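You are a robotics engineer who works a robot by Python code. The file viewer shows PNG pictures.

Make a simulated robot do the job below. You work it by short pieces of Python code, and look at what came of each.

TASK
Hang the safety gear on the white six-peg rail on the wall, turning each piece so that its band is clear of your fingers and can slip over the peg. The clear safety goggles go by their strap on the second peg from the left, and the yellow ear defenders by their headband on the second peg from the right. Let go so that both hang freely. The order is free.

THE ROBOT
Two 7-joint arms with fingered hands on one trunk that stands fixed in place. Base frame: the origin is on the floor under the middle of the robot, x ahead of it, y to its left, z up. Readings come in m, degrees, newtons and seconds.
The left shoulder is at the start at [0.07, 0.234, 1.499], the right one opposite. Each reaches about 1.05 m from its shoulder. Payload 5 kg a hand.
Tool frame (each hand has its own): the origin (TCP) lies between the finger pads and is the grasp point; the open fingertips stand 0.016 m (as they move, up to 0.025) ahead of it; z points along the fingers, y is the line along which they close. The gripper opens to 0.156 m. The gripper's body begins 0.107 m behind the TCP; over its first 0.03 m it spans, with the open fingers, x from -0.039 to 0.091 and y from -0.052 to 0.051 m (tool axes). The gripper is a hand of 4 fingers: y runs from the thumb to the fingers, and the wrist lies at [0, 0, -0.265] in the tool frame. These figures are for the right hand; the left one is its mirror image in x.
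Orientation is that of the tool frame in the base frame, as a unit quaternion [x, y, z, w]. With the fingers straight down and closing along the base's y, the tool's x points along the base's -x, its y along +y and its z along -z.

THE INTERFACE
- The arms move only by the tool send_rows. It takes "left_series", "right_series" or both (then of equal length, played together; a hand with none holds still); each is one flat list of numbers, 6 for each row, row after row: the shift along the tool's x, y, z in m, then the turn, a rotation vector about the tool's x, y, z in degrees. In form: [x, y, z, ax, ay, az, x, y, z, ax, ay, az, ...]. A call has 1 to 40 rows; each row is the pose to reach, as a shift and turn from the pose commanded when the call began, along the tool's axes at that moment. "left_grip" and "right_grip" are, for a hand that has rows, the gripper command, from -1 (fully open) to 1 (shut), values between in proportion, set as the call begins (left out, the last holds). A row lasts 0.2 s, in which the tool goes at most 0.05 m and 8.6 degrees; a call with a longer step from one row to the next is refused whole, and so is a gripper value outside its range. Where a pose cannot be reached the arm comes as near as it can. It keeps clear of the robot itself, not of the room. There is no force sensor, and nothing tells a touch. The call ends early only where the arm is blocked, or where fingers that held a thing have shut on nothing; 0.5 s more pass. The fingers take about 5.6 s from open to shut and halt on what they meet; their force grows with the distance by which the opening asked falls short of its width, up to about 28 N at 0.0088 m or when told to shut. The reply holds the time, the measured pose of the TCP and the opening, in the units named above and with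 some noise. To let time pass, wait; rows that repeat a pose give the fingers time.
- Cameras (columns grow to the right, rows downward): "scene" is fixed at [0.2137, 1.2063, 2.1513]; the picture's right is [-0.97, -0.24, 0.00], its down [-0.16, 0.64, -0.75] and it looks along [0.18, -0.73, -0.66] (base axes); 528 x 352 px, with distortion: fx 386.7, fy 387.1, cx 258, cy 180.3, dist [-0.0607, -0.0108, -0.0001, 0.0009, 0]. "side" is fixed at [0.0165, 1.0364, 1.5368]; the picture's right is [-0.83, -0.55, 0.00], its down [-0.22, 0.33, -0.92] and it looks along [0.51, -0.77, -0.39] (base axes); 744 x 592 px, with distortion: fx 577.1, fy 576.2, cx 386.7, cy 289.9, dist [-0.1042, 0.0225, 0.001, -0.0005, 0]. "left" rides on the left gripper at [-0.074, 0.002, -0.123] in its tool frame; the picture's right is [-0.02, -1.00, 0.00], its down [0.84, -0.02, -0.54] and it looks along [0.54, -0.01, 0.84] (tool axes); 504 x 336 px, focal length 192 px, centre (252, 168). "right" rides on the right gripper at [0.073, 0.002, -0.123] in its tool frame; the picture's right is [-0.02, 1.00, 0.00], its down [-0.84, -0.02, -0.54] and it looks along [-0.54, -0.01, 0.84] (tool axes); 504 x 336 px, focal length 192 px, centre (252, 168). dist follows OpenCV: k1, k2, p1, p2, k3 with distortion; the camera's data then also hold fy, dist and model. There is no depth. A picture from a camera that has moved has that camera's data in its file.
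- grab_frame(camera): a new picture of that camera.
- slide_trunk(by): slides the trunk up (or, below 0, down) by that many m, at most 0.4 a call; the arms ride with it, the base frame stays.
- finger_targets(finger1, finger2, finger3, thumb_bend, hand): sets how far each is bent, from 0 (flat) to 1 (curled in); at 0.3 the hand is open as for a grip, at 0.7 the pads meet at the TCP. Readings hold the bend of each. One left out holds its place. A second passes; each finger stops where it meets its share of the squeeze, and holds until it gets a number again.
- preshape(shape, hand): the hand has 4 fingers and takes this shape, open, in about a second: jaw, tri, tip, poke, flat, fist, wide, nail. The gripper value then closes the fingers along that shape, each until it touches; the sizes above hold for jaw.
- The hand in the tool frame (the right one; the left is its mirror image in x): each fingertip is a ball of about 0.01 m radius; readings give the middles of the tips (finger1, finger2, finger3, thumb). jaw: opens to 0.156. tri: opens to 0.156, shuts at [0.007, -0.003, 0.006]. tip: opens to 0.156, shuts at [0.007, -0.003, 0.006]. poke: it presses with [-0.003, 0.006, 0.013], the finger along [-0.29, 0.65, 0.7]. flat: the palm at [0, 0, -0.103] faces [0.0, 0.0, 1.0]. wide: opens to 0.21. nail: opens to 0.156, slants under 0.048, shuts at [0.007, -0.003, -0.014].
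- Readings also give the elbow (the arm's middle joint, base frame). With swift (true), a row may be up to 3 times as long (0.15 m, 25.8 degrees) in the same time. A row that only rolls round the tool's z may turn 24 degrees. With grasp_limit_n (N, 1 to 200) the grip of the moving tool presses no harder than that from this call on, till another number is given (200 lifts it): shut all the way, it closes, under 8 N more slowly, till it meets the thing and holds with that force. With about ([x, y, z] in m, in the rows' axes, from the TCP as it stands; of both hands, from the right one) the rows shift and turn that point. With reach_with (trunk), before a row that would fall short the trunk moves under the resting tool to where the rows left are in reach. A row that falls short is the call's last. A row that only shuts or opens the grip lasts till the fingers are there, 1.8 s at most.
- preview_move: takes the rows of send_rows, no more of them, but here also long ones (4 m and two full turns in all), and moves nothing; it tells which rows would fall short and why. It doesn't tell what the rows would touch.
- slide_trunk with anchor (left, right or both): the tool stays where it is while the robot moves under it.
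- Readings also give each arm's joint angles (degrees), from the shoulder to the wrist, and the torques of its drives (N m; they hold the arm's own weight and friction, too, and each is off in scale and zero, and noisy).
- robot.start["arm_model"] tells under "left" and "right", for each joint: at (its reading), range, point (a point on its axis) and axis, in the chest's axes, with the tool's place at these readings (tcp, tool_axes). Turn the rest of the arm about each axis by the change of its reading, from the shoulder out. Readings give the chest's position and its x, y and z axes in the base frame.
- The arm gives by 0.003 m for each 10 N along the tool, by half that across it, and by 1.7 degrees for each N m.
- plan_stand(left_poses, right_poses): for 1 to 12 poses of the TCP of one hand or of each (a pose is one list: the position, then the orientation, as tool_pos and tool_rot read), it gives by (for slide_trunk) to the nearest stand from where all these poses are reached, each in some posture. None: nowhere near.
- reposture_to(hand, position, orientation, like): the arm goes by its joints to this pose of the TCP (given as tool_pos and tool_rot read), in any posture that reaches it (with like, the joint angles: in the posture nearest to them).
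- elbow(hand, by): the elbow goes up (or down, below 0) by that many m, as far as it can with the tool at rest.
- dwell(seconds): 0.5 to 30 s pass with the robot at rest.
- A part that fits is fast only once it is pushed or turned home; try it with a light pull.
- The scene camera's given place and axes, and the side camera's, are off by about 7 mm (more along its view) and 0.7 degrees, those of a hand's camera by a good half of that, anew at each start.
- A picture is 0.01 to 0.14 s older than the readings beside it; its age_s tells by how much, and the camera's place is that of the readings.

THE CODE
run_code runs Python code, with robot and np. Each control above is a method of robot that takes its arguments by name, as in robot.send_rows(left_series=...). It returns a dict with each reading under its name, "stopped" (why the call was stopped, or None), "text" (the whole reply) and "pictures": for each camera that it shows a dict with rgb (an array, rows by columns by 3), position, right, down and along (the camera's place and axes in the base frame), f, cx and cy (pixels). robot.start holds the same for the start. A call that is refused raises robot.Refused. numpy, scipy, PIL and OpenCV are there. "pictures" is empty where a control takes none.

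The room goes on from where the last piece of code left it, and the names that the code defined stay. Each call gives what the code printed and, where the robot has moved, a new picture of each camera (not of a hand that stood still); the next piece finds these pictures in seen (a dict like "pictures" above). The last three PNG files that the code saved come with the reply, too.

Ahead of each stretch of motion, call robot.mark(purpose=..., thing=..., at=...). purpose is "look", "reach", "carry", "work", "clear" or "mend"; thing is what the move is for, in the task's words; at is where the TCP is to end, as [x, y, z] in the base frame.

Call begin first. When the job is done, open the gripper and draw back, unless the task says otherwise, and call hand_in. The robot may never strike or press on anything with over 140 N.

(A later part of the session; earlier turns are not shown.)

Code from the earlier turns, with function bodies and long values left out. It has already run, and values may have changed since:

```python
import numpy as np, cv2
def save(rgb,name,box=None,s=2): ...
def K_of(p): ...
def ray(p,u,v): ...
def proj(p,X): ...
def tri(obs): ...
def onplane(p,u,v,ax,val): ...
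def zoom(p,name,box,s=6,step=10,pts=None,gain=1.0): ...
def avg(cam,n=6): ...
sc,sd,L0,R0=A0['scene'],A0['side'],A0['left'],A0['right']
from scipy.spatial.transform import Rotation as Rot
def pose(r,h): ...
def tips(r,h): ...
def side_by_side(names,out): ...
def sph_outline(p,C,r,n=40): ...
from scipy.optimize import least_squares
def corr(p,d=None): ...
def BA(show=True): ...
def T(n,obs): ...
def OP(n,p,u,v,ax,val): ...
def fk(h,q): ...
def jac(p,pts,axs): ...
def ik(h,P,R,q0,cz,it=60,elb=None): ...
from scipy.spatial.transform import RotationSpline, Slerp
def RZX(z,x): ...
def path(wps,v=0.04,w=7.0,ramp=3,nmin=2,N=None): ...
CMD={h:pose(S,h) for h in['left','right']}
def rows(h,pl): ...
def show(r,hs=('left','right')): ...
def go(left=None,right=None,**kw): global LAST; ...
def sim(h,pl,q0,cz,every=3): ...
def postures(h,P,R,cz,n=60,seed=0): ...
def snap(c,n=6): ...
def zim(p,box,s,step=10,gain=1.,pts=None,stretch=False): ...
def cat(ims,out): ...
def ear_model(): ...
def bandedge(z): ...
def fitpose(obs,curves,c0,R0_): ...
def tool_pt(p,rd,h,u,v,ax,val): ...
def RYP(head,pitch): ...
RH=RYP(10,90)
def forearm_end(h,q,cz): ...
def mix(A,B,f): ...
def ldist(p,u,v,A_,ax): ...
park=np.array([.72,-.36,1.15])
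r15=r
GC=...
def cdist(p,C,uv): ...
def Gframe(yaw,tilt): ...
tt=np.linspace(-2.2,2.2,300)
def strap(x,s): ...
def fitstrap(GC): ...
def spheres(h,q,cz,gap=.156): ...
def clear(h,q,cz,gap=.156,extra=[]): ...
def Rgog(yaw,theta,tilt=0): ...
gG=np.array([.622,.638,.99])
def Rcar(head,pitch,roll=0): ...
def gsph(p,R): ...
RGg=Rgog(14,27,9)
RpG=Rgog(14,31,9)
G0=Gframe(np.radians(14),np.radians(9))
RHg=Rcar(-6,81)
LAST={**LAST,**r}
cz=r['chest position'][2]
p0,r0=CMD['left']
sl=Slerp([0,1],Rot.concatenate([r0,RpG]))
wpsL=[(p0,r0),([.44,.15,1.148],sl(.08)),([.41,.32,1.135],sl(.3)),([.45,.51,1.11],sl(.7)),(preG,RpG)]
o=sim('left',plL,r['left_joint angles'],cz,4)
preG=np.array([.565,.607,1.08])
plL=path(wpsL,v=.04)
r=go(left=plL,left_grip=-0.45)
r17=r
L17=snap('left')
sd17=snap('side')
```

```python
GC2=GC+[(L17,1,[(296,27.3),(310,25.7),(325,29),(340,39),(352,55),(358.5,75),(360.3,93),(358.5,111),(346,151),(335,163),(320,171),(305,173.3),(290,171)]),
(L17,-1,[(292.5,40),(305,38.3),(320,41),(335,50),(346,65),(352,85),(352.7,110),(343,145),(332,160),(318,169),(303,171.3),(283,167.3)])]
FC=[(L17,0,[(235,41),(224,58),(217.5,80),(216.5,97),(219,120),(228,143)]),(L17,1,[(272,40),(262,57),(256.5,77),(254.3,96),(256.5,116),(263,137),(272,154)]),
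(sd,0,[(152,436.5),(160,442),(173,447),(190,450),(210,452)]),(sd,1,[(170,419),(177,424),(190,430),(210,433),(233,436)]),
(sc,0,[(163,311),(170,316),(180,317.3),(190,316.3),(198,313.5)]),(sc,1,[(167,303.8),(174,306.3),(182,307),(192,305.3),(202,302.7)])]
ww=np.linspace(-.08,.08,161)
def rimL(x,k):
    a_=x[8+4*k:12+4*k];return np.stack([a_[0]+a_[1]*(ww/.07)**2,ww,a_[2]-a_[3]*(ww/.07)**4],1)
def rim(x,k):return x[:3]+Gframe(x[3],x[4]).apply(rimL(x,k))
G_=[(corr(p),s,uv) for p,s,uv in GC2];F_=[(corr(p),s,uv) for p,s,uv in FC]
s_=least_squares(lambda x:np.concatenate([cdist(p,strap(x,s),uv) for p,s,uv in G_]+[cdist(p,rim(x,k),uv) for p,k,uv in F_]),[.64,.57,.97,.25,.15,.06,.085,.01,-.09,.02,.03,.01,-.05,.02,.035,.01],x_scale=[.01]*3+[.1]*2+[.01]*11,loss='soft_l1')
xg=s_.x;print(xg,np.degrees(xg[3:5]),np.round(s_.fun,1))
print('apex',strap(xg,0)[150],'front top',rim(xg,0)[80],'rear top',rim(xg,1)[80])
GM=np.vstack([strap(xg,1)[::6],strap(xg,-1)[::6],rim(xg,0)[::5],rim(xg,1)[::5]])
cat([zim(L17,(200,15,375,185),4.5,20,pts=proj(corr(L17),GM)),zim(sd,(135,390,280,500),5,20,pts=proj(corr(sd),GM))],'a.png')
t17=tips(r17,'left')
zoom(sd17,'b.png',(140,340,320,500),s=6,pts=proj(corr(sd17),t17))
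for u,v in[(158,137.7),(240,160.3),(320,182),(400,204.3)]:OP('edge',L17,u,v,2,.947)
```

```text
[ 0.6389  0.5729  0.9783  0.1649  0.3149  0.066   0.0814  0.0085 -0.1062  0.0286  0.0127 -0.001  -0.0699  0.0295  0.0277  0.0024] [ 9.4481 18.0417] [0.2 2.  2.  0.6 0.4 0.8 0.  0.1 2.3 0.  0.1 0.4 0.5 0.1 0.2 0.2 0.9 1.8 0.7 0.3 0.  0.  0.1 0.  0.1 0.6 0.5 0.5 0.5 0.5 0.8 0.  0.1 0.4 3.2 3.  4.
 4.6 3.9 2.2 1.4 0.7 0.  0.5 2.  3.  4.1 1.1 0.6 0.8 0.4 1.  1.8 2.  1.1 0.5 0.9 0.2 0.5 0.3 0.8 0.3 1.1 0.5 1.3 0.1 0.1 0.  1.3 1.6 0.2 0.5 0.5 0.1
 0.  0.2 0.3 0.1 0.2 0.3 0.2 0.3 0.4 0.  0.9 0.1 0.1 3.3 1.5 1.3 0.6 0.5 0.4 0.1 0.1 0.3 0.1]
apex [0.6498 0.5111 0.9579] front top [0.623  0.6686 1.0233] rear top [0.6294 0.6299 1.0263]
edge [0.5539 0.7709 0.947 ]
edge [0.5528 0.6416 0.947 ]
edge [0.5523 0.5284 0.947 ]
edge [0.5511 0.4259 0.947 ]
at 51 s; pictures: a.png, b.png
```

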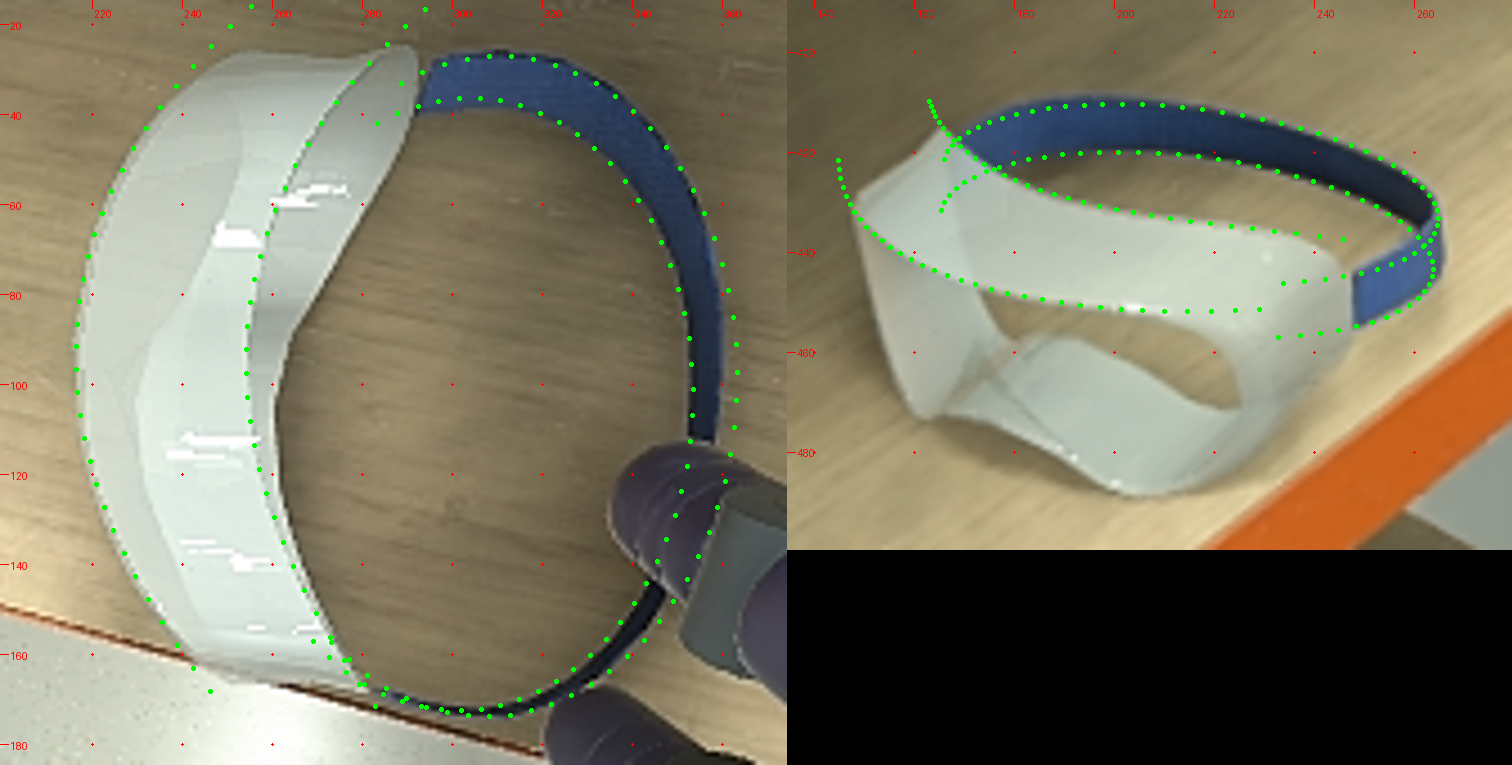

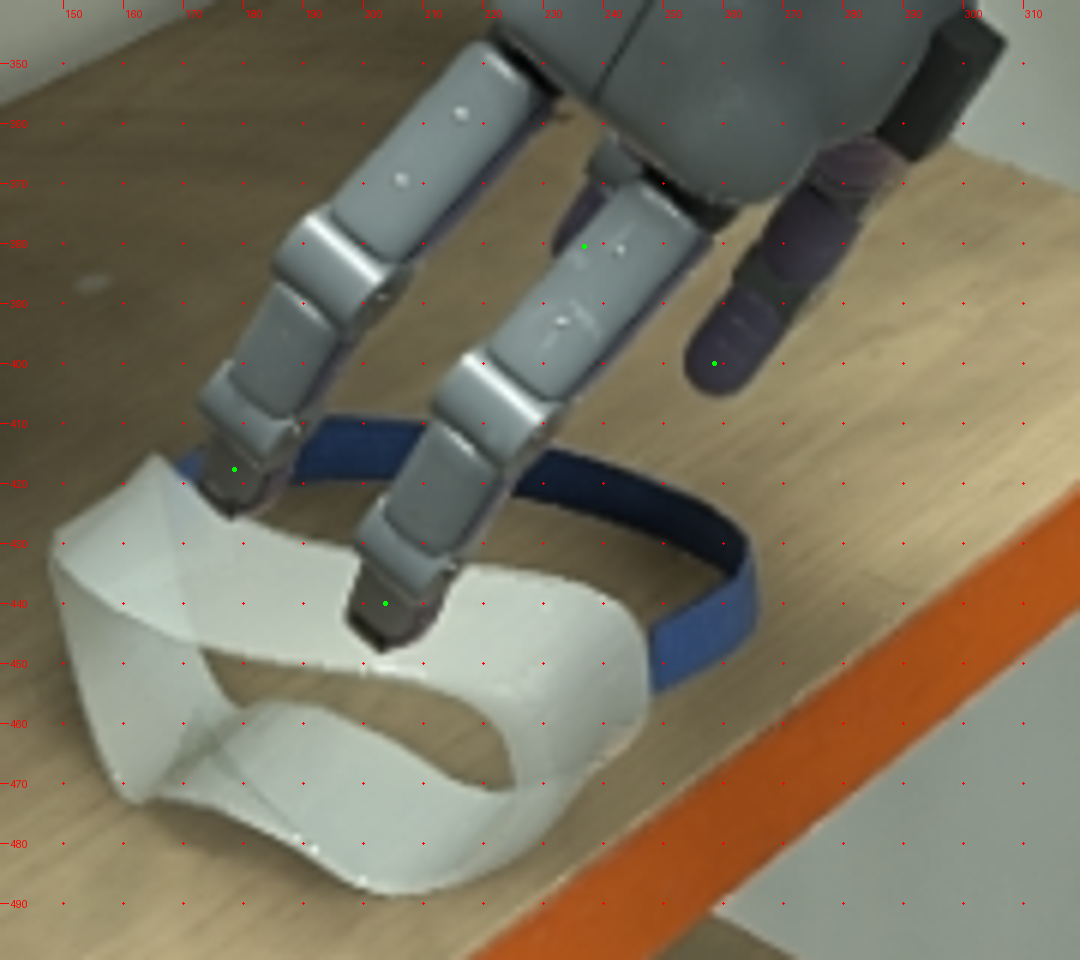

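```python
def strapL(x,s,t=None):
    t=tt if t is None else t
    return np.stack([x[5]*np.cos(t),x[6]*np.sin(t),s*x[7]-x[16]*np.cos(t)-x[17]*np.cos(t)**2],1)
def strap(x,s):return x[:3]+Gframe(x[3],x[4]).apply(strapL(x,s))
x0=np.r_[xg,.015,0];x0[4]=.03;x0[10]=.04;x0[14]=.045;x0[8]=-.097;x0[12]=-.058
s_=least_squares(lambda x:np.concatenate([cdist(p,strap(x,s),uv) for p,s,uv in G_]+[cdist(p,rim(x,k),uv) for p,k,uv in F_]),x0,x_scale=[.01]*3+[.1]*2+[.01]*13,loss='soft_l1')
xg=s_.x;print(xg,np.degrees(xg[3:5]),np.round(s_.fun,1))
print('apex',strap(xg,0)[150],'front top',rim(xg,0)[80],'rear top',rim(xg,1)[80])
GM=np.vstack([strap(xg,1)[::6],strap(xg,-1)[::6],rim(xg,0)[::5],rim(xg,1)[::5]])
cat([zim(L17,(200,15,375,185),4.5,20,pts=proj(corr(L17),GM)),zim(sd,(135,390,280,500),5,20,pts=proj(corr(sd),GM))],'a.png')
T('nose rear',[(L17,261.3,97),(sd,188,456.5)])
```

```text
[ 0.6381  0.5734  0.9807  0.1619  0.0154  0.0648  0.0806  0.0104 -0.0972  0.0282  0.0404  0.0092 -0.058   0.0285  0.0438  0.0112  0.0175  0.0075] [9.276  0.8817] [0.9 0.5 1.  0.7 0.5 0.  0.3 0.8 0.3 0.9 0.  0.2 0.6 1.  0.8 0.7 0.5 0.8 0.5 0.  0.3 0.5 0.5 0.1 0.3 0.5 0.5 0.4 0.1 0.1 0.5 0.6 1.1 1.4 0.2 0.3 0.7
 1.8 2.5 0.8 0.2 0.  0.  0.3 0.6 1.4 2.5 0.2 0.1 0.3 0.5 0.1 0.5 0.4 0.6 0.1 0.2 0.8 1.8 1.4 0.7 0.7 1.3 0.2 1.3 0.1 0.1 0.1 0.9 1.3 0.4 0.7 0.3 0.1
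 0.3 0.1 0.4 0.5 0.  0.1 0.2 0.2 0.1 0.2 0.4 0.3 0.1 3.  1.5 1.4 0.5 0.8 0.1 0.2 0.3 0.2 0.1]
apex [0.649  0.5099 0.9547] front top [0.6225 0.6687 1.0226] rear top [0.6288 0.6299 1.0253]
nose rear [0.6373 0.6301 0.9695] [0.0009 0.0009]
at 51 s; pictures: a.png
```

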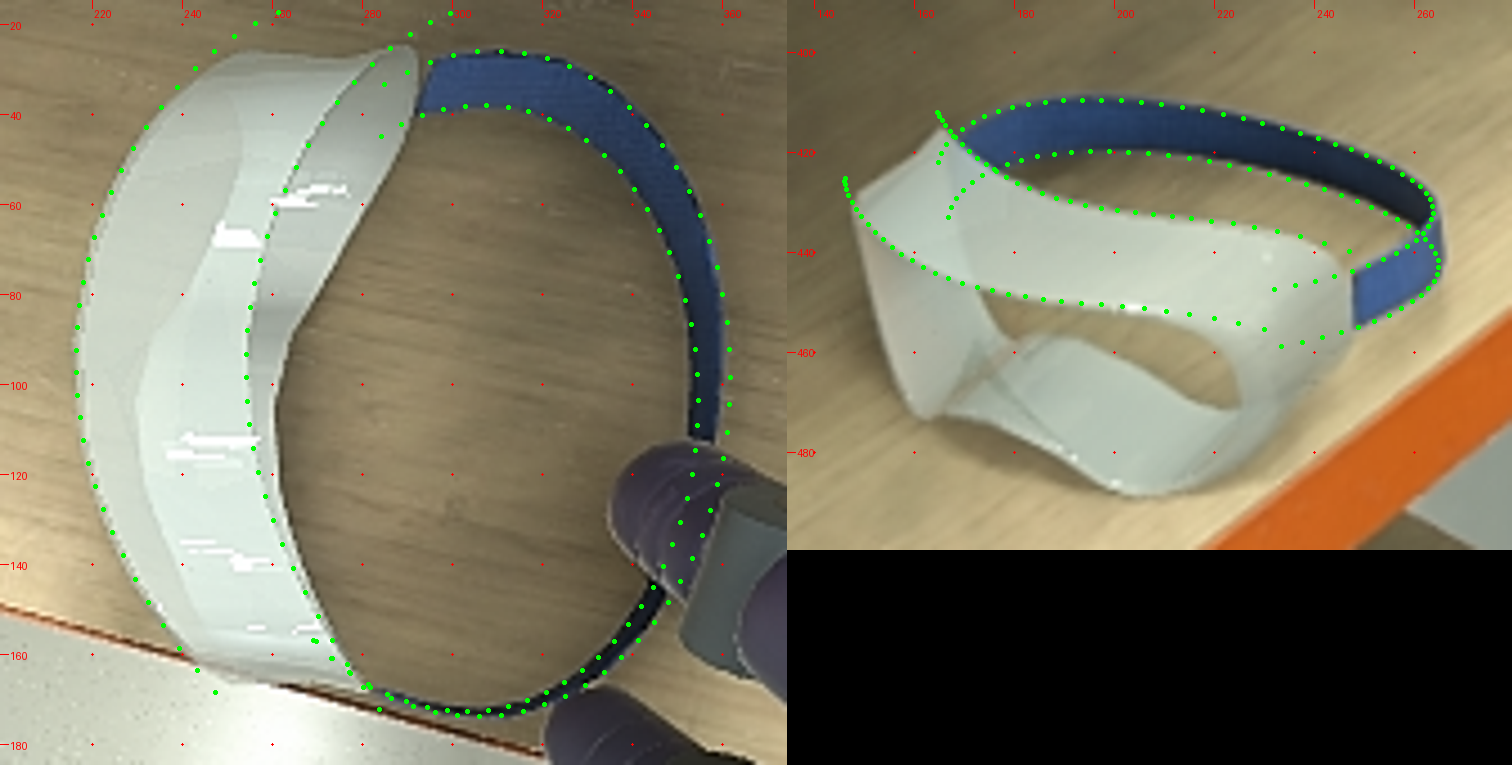

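```python
RGg=Rgog(10,25,1.5);zt=RGg.apply([0,0,1])
gG=np.array([.628,.6465,.992])-.006*zt
p0,r0=CMD['left'];sl=Slerp([0,1],Rot.concatenate([r0,RGg]))
pl=path([(p0,r0),(gG-.062*zt+[-.008,-.005,0],sl(.45)),(gG-.03*zt+[-.002,0,0],sl(.85)),(gG,RGg)],v=.02,ramp=2)
o=sim('left',pl,r17['left_joint angles'],cz,0);cl_=[clear('left',q,cz,.11)[0] for q,_ in o];print(gG,cl_)
Gf=Gframe(np.radians(10),0)
for p,R in pl:print(np.round(Gf.inv().apply(p+R.apply(np.array(r17['left_fingertips']))-[.628,.649,0]).ravel(),3))
assert min(c[0] for c in cl_)>0.015
robot.mark(purpose='reach',thing='clear safety goggles',at=[float(x) for x in gG])
r=go(left=pl);r18=r
if r['stopped']:CMD['left']=pose(r,'left')
L18=snap('left');sd18=snap('side')
zoom(L18,'a.png',(100,0,504,300),s=3.5,step=20,pts=proj(corr(L18),GM))
zoom(sd18,'b.png',(120,350,300,510),s=6)
```

```text
[0.6255 0.6459 0.9974] [(0.053, 'wrist', 'upper'), (0.046, 'wrist', 'upper'), (0.039, 'wrist', 'upper'), (0.034, 'wrist', 'upper'), (0.032, 'wrist', 'upper'), (0.037, 'wrist', 'upper'), (0.028, 'fing', 'mid'), (0.022, 'fing', 'mid')]
[-0.04  -0.046  1.093 -0.041 -0.085  1.07   0.089 -0.076  1.05   0.091 -0.039  1.073]
[-0.048 -0.036  1.084 -0.049 -0.075  1.063  0.082 -0.068  1.045  0.083 -0.03   1.067]
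[-0.056 -0.023  1.072 -0.057 -0.062  1.051  0.074 -0.057  1.036  0.076 -0.019  1.057]
[-0.061 -0.011  1.057 -0.061 -0.05   1.036  0.07  -0.047  1.025  0.072 -0.008  1.046]
[-0.063  0.     1.04  -0.063 -0.04   1.02   0.069 -0.038  1.012  0.07   0.001  1.033]
[-0.064  0.01   1.023 -0.064 -0.03   1.004  0.068 -0.03   0.998  0.069  0.01   1.018]
[-0.064  0.017  1.01  -0.064 -0.023  0.991  0.068 -0.024  0.987  0.069  0.016  1.006]
[-0.063  0.02   1.003 -0.064 -0.02   0.984  0.068 -0.021  0.98   0.069  0.019  1.   ]
stopped None clock 52.8 chest [0.0002, -0.0002, 1.2894]
left [0.6255 0.6437 0.9951] err mm [-0.  -2.2 -2.3] deg [-0.3  0.1  0.3] gap 0.11 bend [0.41, 0.41, 0.41, 0.42] 
 q [75.5, 90.9, -82.5, 81.6, -90.4, 58.3, -89.0] elbow [0.0936, 0.5847, 1.2874] 
 tq [13.18, 9.36, 14.72, 0.85, 1.33, -0.56, 0.05] 
 tips [[-0.0225, 0.0662, 0.0064], [0.022, 0.066, 0.0063], [0.0224, -0.0658, 0.0065], [-0.0219, -0.0666, 0.0057]]
at 53 s; pictures: scene, left, side, a.png, b.png
```

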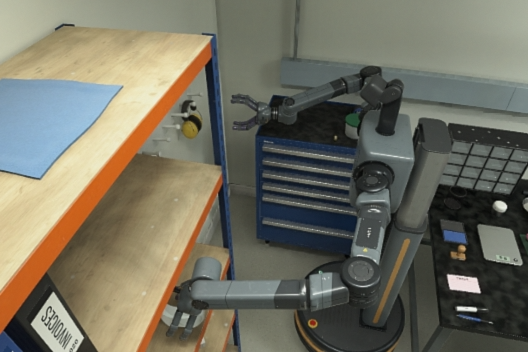

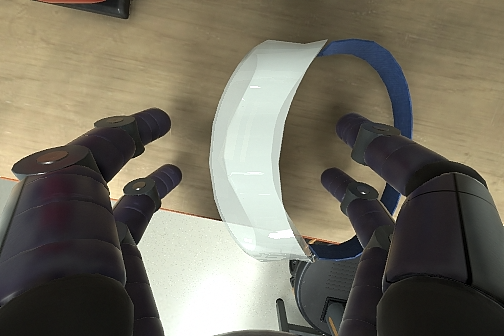

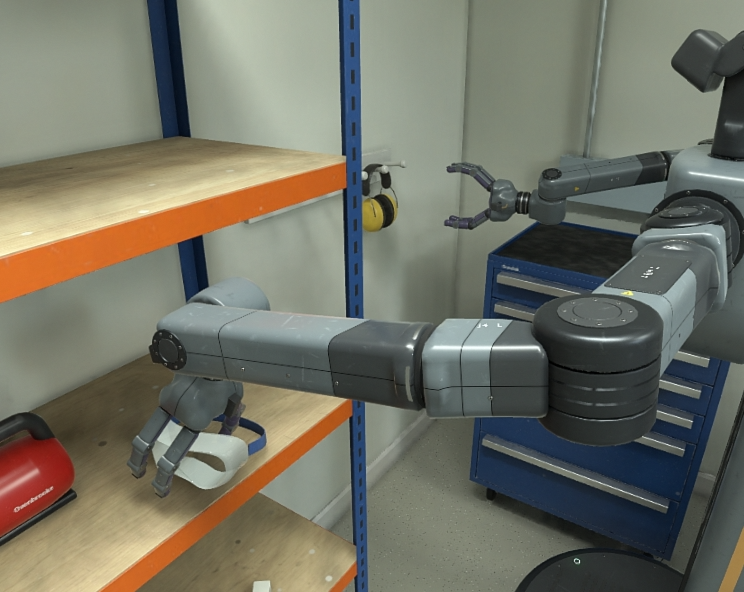

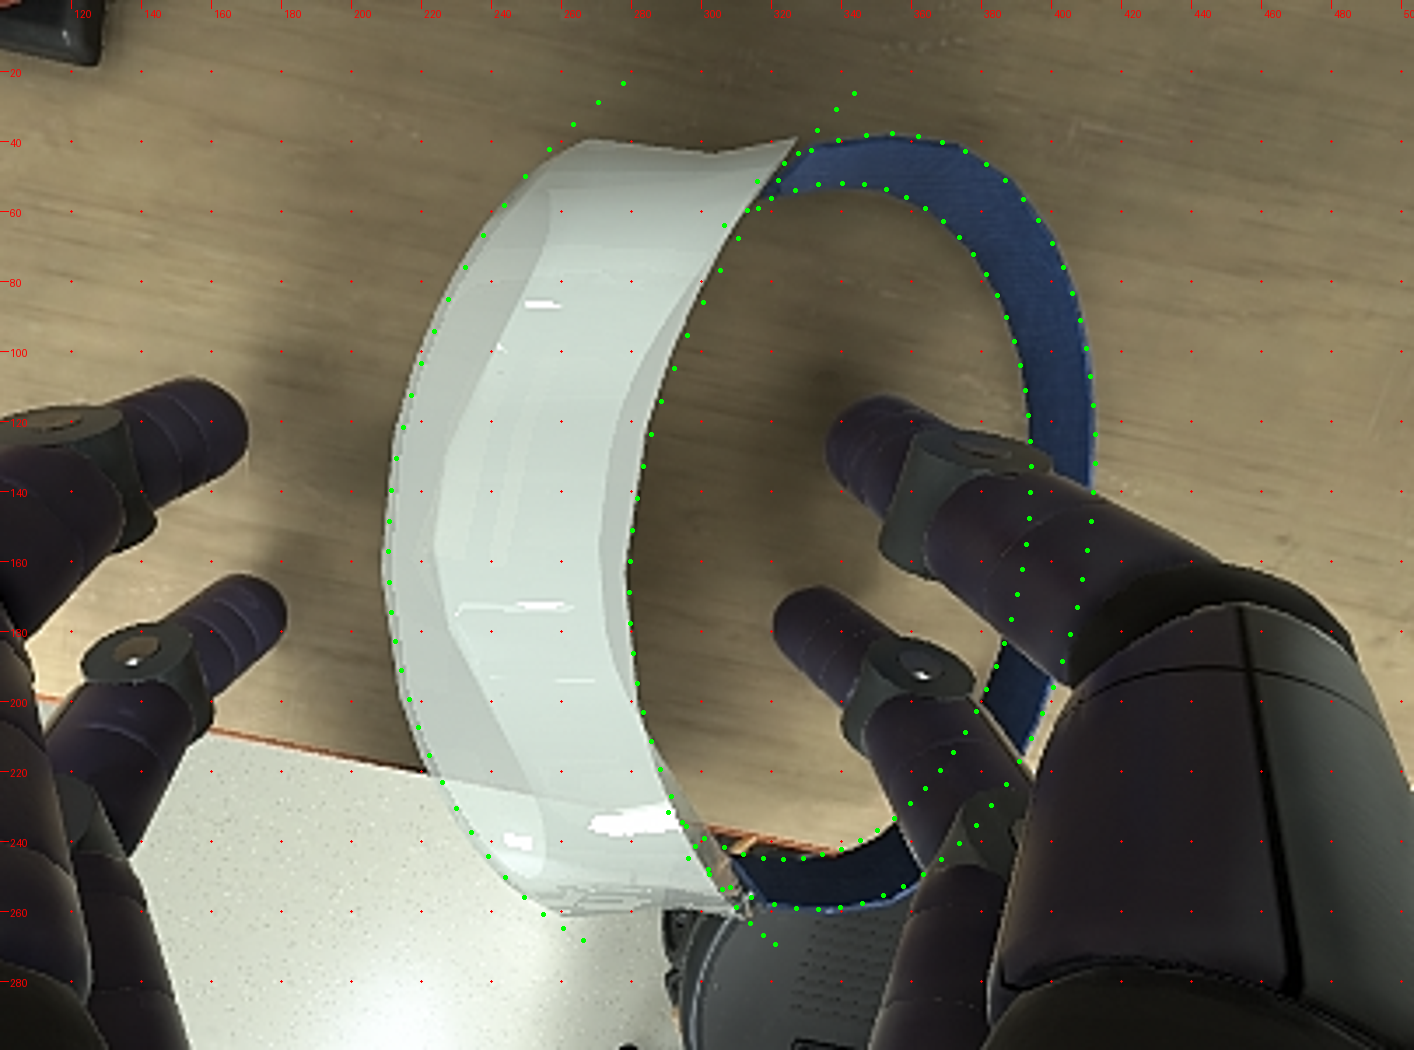

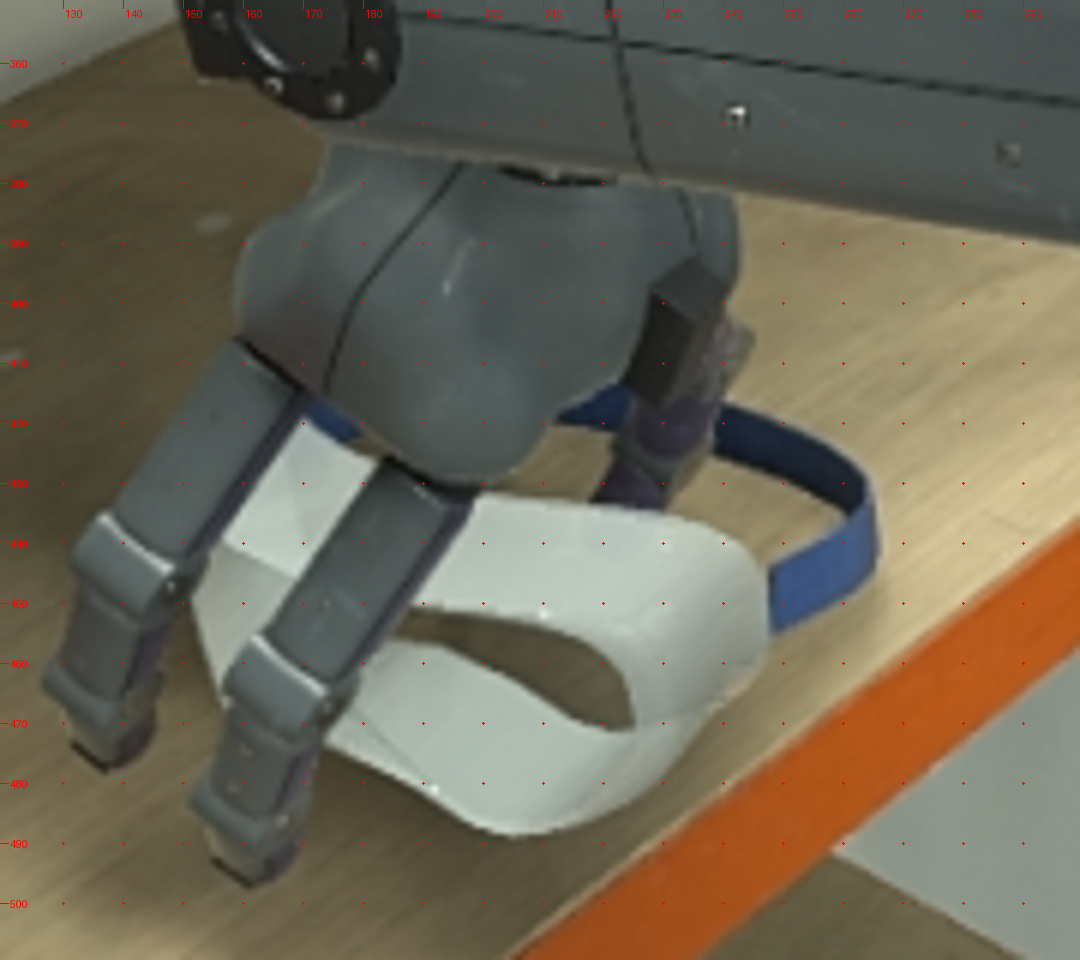

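```python
robot.mark(purpose='reach',thing='clear safety goggles',at=[float(x) for x in gG])
r=go(left=[CMD['left']],left_grip=0.68,grasp_limit_n=10);r19=r
if r['stopped']:CMD['left']=pose(r,'left')
L19=snap('left');sd19=snap('side')
zoom(L19,'a.png',(100,0,504,300),s=3.5,step=20,pts=proj(corr(L19),GM))
zoom(sd19,'b.png',(120,350,300,510),s=6)
```

```text
stopped None clock 54.8 chest [0.0, -0.0003, 1.2894]
left [0.6251 0.6437 0.9954] err mm [-0.4 -2.2 -2. ] deg [-0.3  0.   0.3] gap 0.045 bend [0.61, 0.6, 0.6, 0.57] 
 q [75.5, 91.0, -82.6, 81.6, -90.3, 58.2, -89.0] elbow [0.0962, 0.5841, 1.2883] 
 tq [13.1, 7.8, 15.12, 0.74, 1.3, -0.55, 0.02] 
 tips [[-0.0218, 0.0281, 0.006], [0.0219, 0.0289, 0.006], [0.0216, -0.0297, 0.0064], [-0.0223, -0.0344, 0.0059]]
at 55 s; pictures: scene, left, side, a.png, b.png
```

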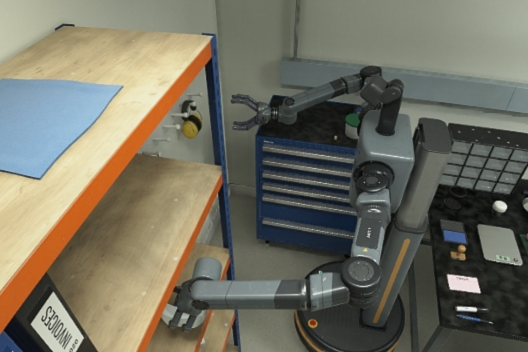

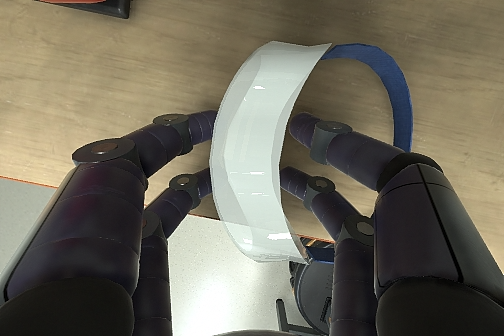

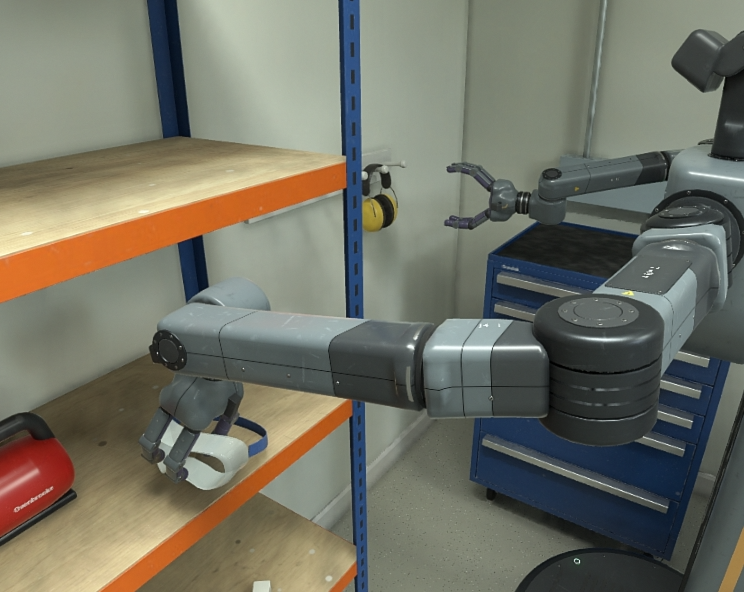

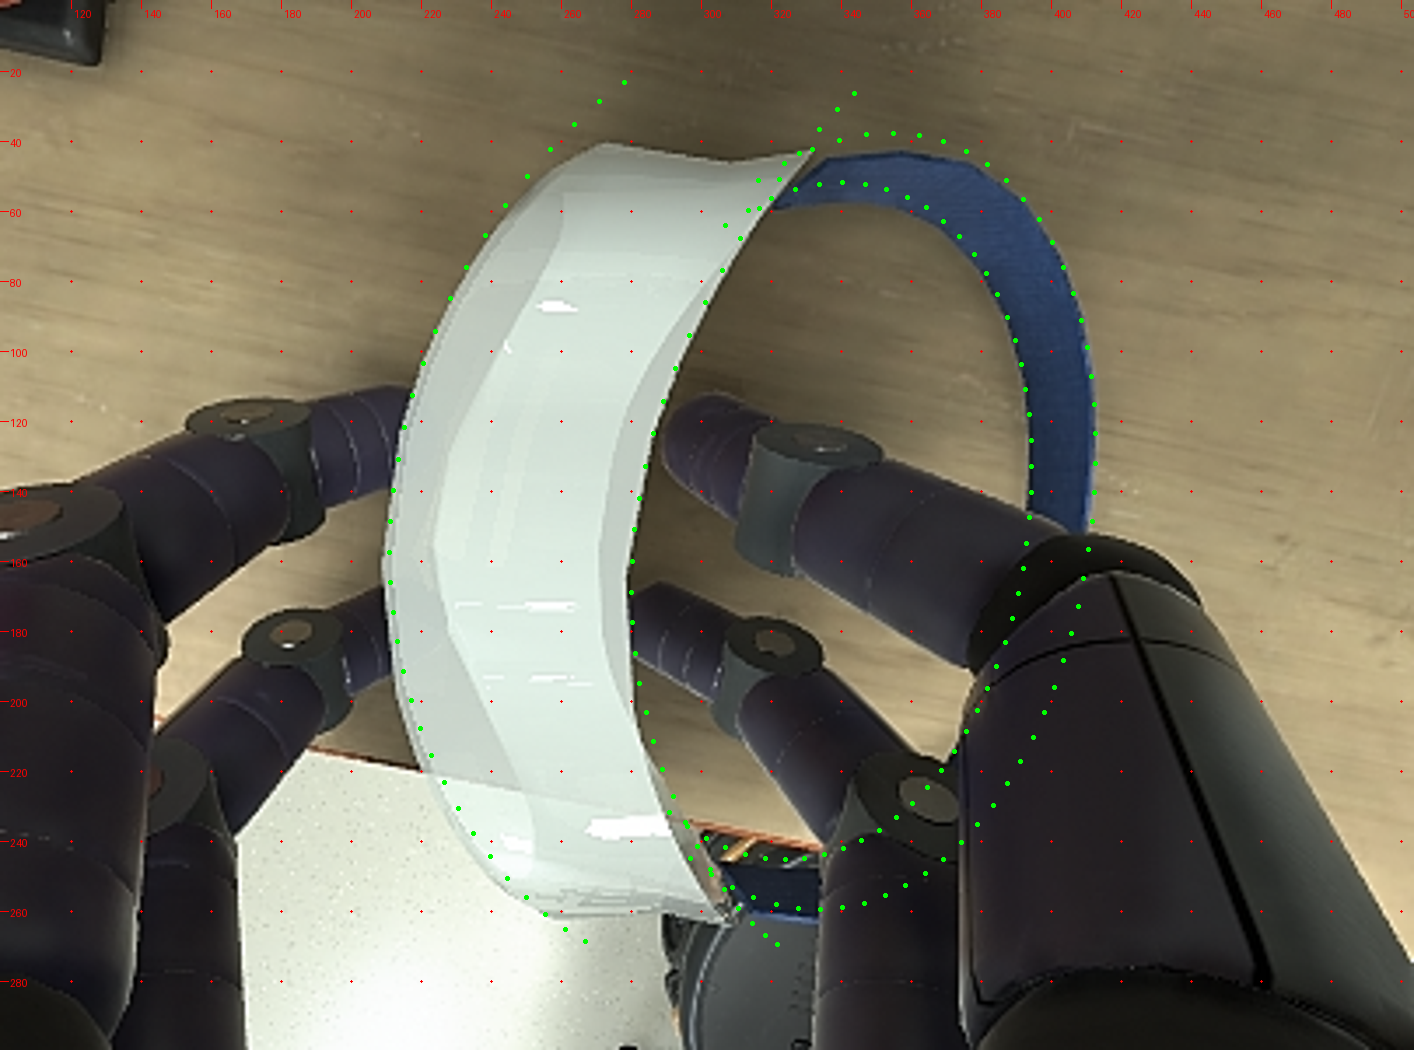

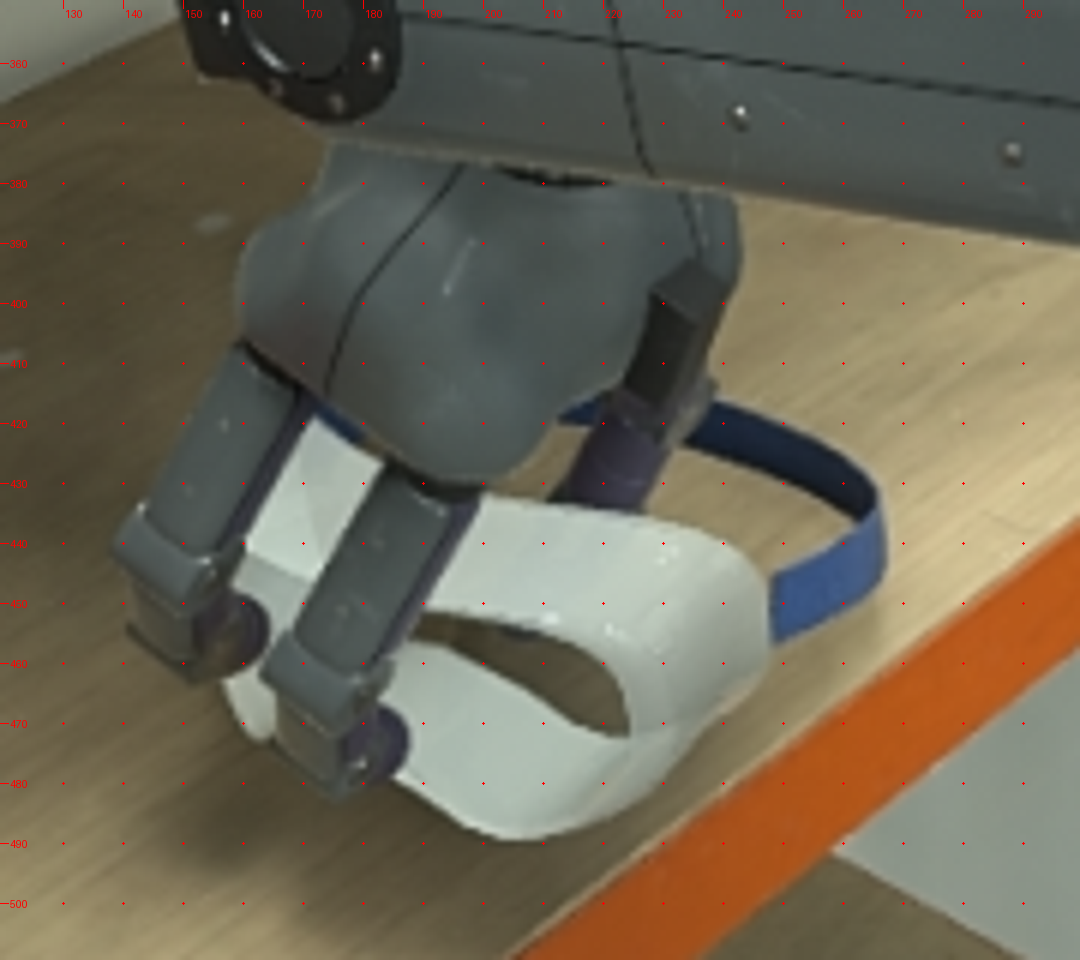

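```python
L19b=snap('left')
robot.mark(purpose='carry',thing='clear safety goggles',at=[.905,-.003,1.08])
p0,r0=CMD['left']
pl=path([(p0,r0),(gG+[-.003,0,.015],RGg),(gG+[-.018,-.003,.035],RGg)],v=.011,ramp=3)
r=go(left=pl);r20=r
if r['stopped']:CMD['left']=pose(r,'left')
L20=snap('left');sd20=snap('side')
cat([zim(L19b,(180,20,430,280),3,20),zim(L20,(180,20,430,280),3,20)],'a.png')
zoom(sd20,'b.png',(120,340,300,500),s=6)
```

```text
stopped None clock 56.5 chest [0.0, -0.0002, 1.2894]
left [0.6082 0.6425 1.0302] err mm [ 0.7 -0.4 -2.2] deg [-0.2 -0.1  0.2] gap 0.0453 bend [0.61, 0.6, 0.6, 0.57] 
 q [76.8, 94.4, -79.8, 85.4, -90.7, 62.1, -88.5] elbow [0.0769, 0.586, 1.2944] 
 tq [13.08, 7.09, 15.58, 0.59, 1.61, -0.5, -0.01] 
 tips [[-0.0218, 0.0281, 0.006], [0.0219, 0.0289, 0.006], [0.0216, -0.0297, 0.0064], [-0.0223, -0.0344, 0.0059]]
at 57 s; pictures: scene, left, side, a.png, b.png
```

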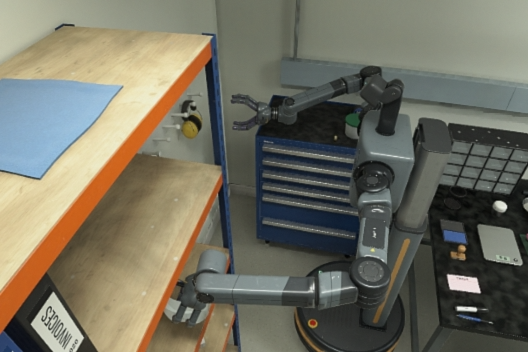

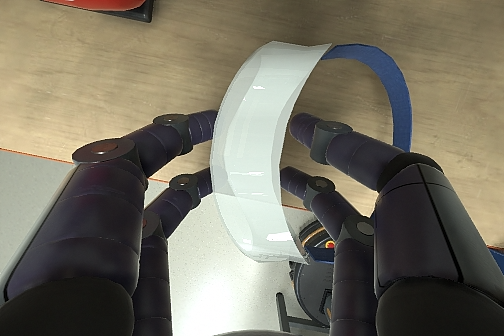

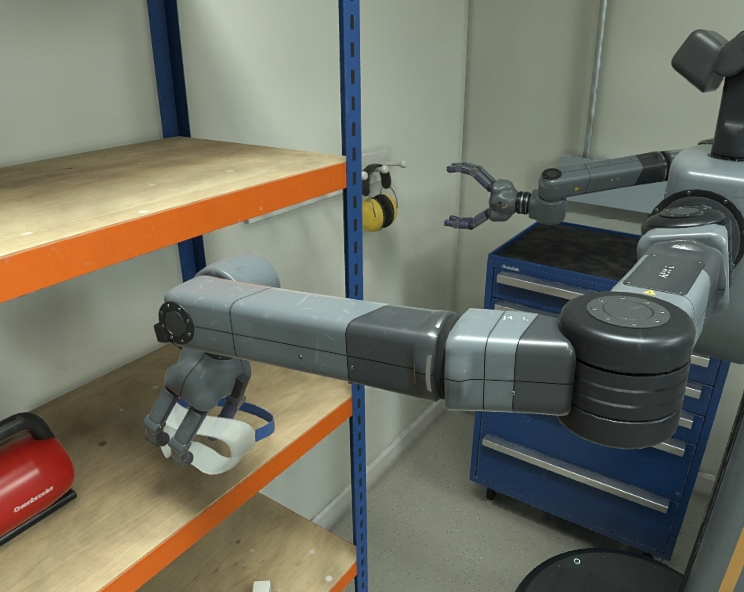

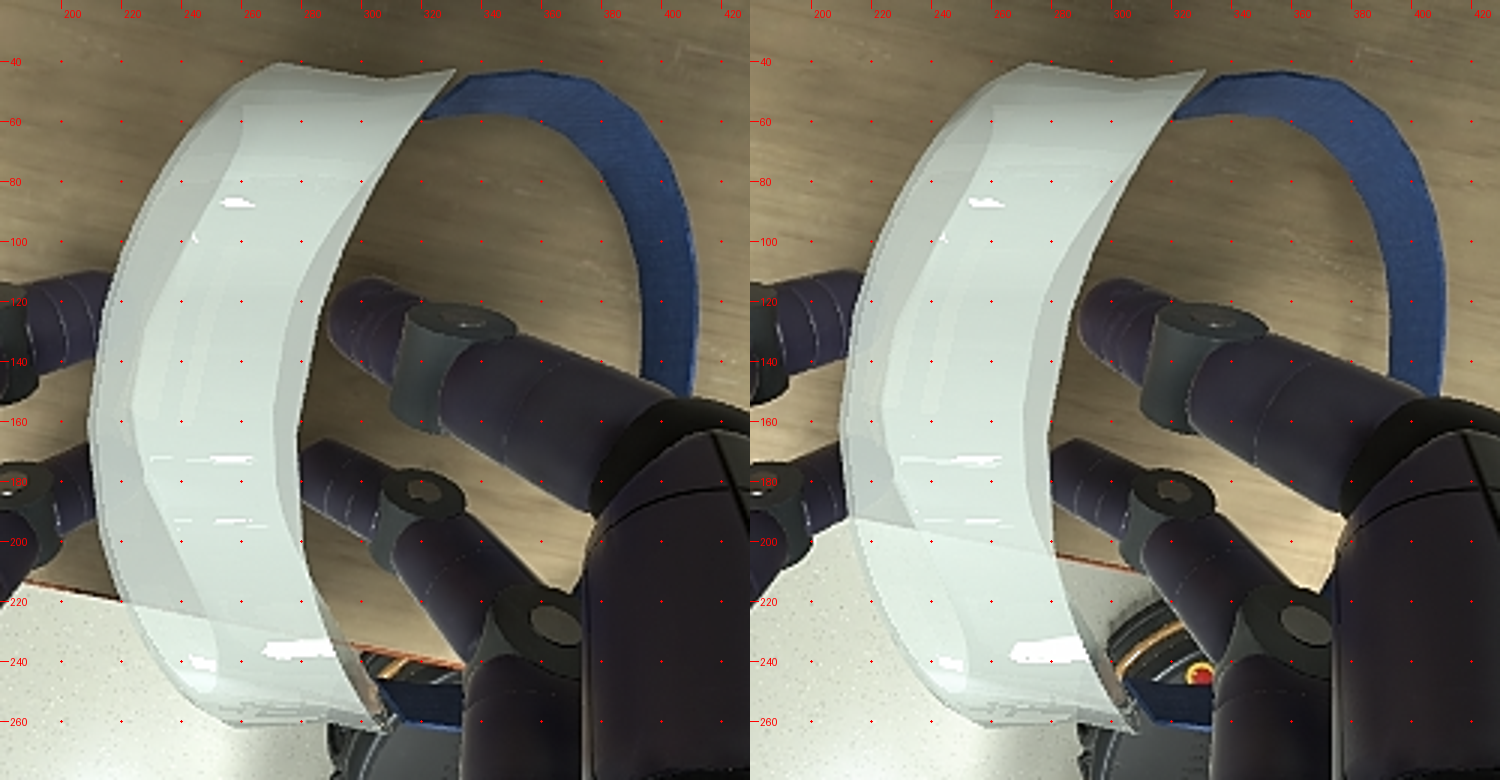

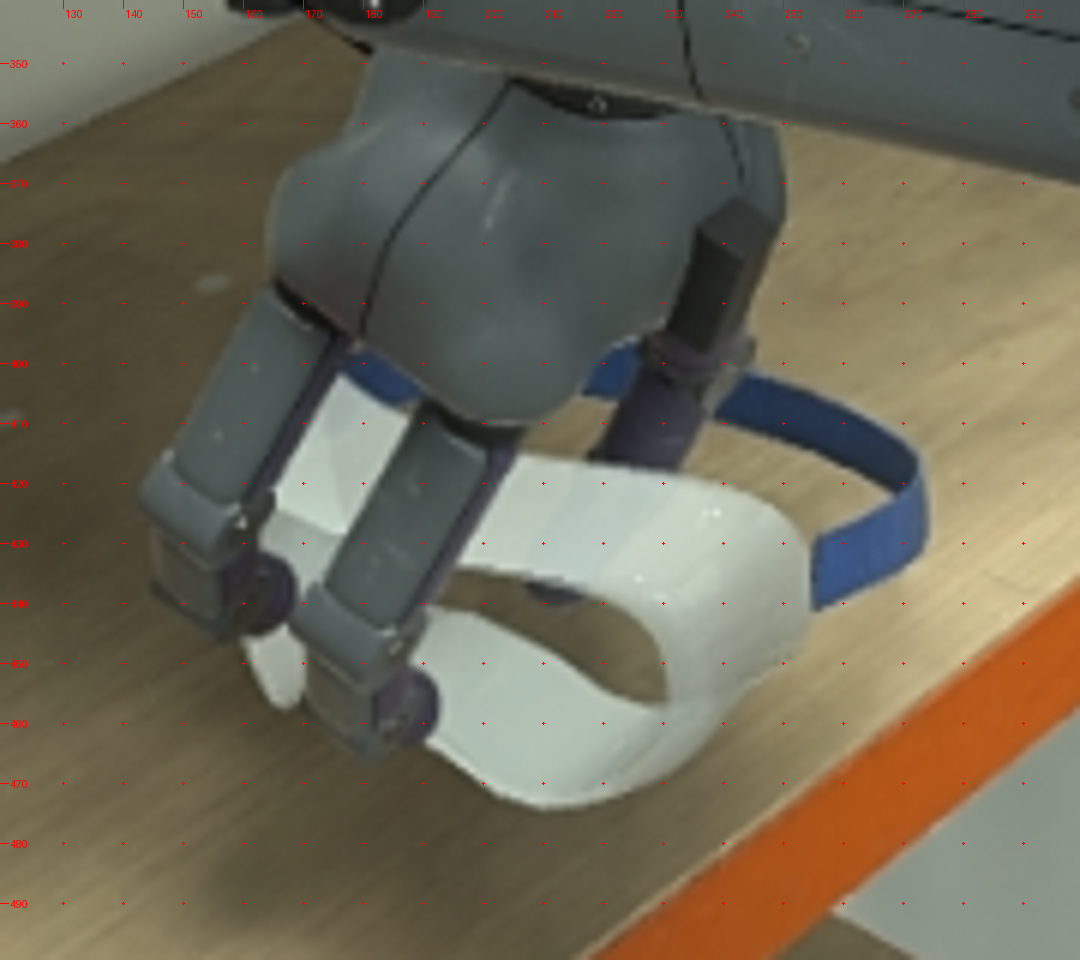

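```python
ST1,ST0,RF,RR=strapL(xg,1),strapL(xg,-1),rimL(xg,0),rimL(xg,1)
c20,Rr20=fitpose([],[(L20,ST1,[(340,44),(357,42.5),(378,47.5),(398,67),(408,93),(411.5,125),(410,149),(322,262)],1.5),(L20,ST0,[(325,58),(345,57),(366,64),(383,83),(392,110),(393,140),(320,247)],1.5),
(L20,RF,[(245,59),(226,89),(214,123),(209,162),(213,200),(228,234)],1.5),(L20,RR,[(308,74),(292,106),(283,139),(279,165),(281,208)],1.5),
(sd20,ST1,[(245,402.5),(258,407),(267,412),(272,417),(268,423),(256,428.5)],1),(sd20,ST0,[(240,410),(255,414.5),(265,420),(270,435),(256,440.5)],1),(sd20,RR,[(208,415.5),(220,416.5),(234,419)],1),(sd20,RF,[(197,434),(210,435.5)],1)],xg[:3]+[-.02,0,.035],Gframe(xg[3]-.035,xg[4]))
P_,R_=pose(r20,'left');cInG=R_.inv().apply(c20-P_);RInG=R_.inv()*Rr20
apL=strapL(xg,0,np.array([0.]))[0];apT=cInG+RInG.apply(apL)
print(cInG,RInG.as_matrix().T,'apex tool',apT,Rr20.as_euler('ZYX',degrees=True))
Rin=RInG.inv()
GML=np.vstack([ST1[35:-35:6],ST0[35:-35:6],RF[5:-5:5],RR[5:-5:5],RF[5:-5:5]*[1,1,0]+[0,0,-.035],RR[5:-5:5]*[1,1,0]+[0,0,-.035]]);GT=cInG+RInG.apply(GML)
def gsph(p,R):return [('gog',c,.002) for c in p+R.apply(GT)]
RHg=Rcar(-4,90)
apexT=np.array([.939,-.003,1.2145]);hG=apexT-RHg.apply(apT);print('hang TCP',hG,RHg.as_matrix().T)
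preHg=hG+[-.095,0,.03]
p0,r0=CMD['left']
wpsC=[(p0,r0),([.485,.57,1.075],Rcar(-79,0,-5)),([.39,.37,1.11],Rcar(-66,2,-15)),([.45,.16,1.115],Rcar(-42,17,-10)),([.60,.04,1.112],Rcar(-20,52)),([.74,.003,1.108],Rcar(-6,84)),(preHg,RHg)]
plC=path(wpsC,v=.036,w=6.2);print(len(plC))
plI=path([(preHg,RHg),(hG+[0,0,.025],RHg),(hG,RHg)],v=.03,ramp=1)
o=sim('left',plC+plI,r20['left_joint angles'],cz,3)
print([clear('left',q,cz,.045,gsph(p,R))[0] for (q,_),(p,R) in list(zip(o,plC+plI))])
print(robot.preview_move(left_series=rows('left',plC+plI[1::2]))['text'])
```

```text
res [0.1 0.4 0.3 0.5 0.1 0.1 0.3 0.2 0.1 0.9 0.3 0.2 0.3 0.2 0.5 0.1 0.2 0.2 0.1 0.7 0.1 1.  0.4 1.  0.9 0.1 0.8 0.6 0.8 0.  0.4 0.2 0.5 0.8 0.  0.6 0.4
 0.1 0.5 0.3 0.5 0.4]
[ 0.0082 -0.0719  0.0092] [[ 0.0505 -0.9983 -0.03  ]
 [-0.9049 -0.0584  0.4215]
 [-0.4226  0.0058 -0.9063]] apex tool [ 0.022  -0.1367  0.03  ] [-83.1979   0.9412  -0.0178]
hang TCP [ 0.9018 -0.0011  1.0778] [[ 0.3584 -0.9322  0.0505]
 [-0.0099 -0.0579 -0.9983]
 [ 0.9335  0.3573 -0.03  ]]
35
0 [0.599 0.64  1.036] [ 77.  96. -79.  87. -91.  63. -88.] 0.0 elb [0.068 0.587 1.295] wr [0.491 0.614 1.276]
3 [0.526 0.604 1.061] [ 78. 106. -78. 101. -91.  68. -82.] 0.0 elb [0.005 0.58  1.309] wr [0.429 0.578 1.306]
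6 [0.454 0.532 1.086] [ 79. 114. -74. 117. -90.  77. -70.] 0.0 elb [-0.041  0.568  1.318] wr [0.379 0.508 1.338]
9 [0.405 0.441 1.103] [ 80. 114. -69. 128. -87.  87. -53.] 0.0 elb [-0.042  0.567  1.32 ] wr [0.354 0.421 1.362]
12 [0.392 0.339 1.111] [ 79. 104. -65. 136. -86.  92. -27.] 0.0 elb [0.018 0.582 1.312] wr [0.348 0.323 1.372]
15 [0.416 0.237 1.114] [ 79.  85. -63. 137. -91.  95.   4.] 0.0 elb [0.131 0.581 1.292] wr [0.351 0.228 1.37 ]
18 [0.46  0.145 1.115] [  81.   65.  -65.  135. -103.   97.   32.] 0.0 elb [0.245 0.54  1.273] wr [0.355 0.139 1.358]
21 [0.515 0.089 1.114] [  82.   52.  -70.  132. -121.   99.   52.] 0.0 elb [0.312 0.49  1.264] wr [0.361 0.073 1.329]
24 [0.578 0.05  1.113] [  82.   41.  -76.  127. -140.  101.   67.] 0.0 elb [0.355 0.439 1.255] wr [0.38  0.014 1.284]
27 [0.643 0.024 1.111] [  81.   32.  -82.  120. -161.  102.   78.] 0.0 elb [0.38  0.395 1.243] wr [ 0.41  -0.031  1.224]
30 [0.713 0.007 1.108] [  96.   19. -104.  105. -164.   99.  104.] 0.0 elb [0.411 0.321 1.317] wr [ 0.465 -0.073  1.157]
33 [ 0.797 -0.001  1.108] [ 100.    8. -115.   86. -164.   93.  115.] 0.0 elb [0.419 0.252 1.334] wr [ 0.55  -0.094  1.119]
36 [ 0.853 -0.001  1.107] [  98.    4. -116.   74. -164.   86.  114.] 0.0 elb [0.421 0.228 1.324] wr [ 0.606 -0.096  1.115]
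39 [ 0.902 -0.001  1.078] [  94.   -2. -119.   59. -164.   78.  115.] 0.0 elb [0.42  0.193 1.297] wr [ 0.655 -0.096  1.086]
[(0.03, 'wrist', 'upper'), (0.037, 'wrist', 'upper'), (0.051, 'gog', 'mid'), (0.06, 'gog', 'mid'), (0.068, 'gog', 'mid'), (0.075, 'gog', 'mid'), (0.079, 'gog', 'post'), (0.065, 'gog', 'post'), (0.056, 'gog', 'post'), (0.051, 'gog', 'post'), (0.05, 'gog', 'post'), (0.051, 'gog', 'post'), (0.047, 'gog', 'post'), (0.046, 'gog', 'post'), (0.052, 'gog', 'post'), (0.062, 'gog', 'post'), (0.071, 'gog', 'post'), (0.084, 'gog', 'post'), (0.1, 'gog', 'post'), (0.114, 'gog', 'post'), (0.127, 'gog', 'post'), (0.124, 'fore', 'post'), (0.117, 'fore0', 'post'), (0.106, 'fore0', 'post'), (0.096, 'fore0', 'post'), (0.088, 'fore0', 'post'), (0.082, 'fore0', 'post'), (0.079, 'fore0', 'post'), (0.075, 'fore0', 'post'), (0.06, 'elbow', 'post'), (0.051, 'elbow', 'post'), (0.046, 'elbow', 'post'), (0.048, 'elbow', 'post'), (0.051, 'elbow', 'post'), (0.047, 'gog', 'peg2'), (0.031, 'gog', 'peg2'), (0.015, 'gog', 'peg1'), (0.01, 'gog', 'peg1'), (0.01, 'gog', 'peg2'), (-0.002, 'gog', 'peg2')]
every row is in reach
left fingertips at the last pose, as now bent (base frame): [[0.899, 0.019, 1.066], [0.915, -0.022, 1.067], [0.916, -0.019, 1.126], [0.9, 0.023, 1.128]]
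at 57 s; pictures: scene, side
```

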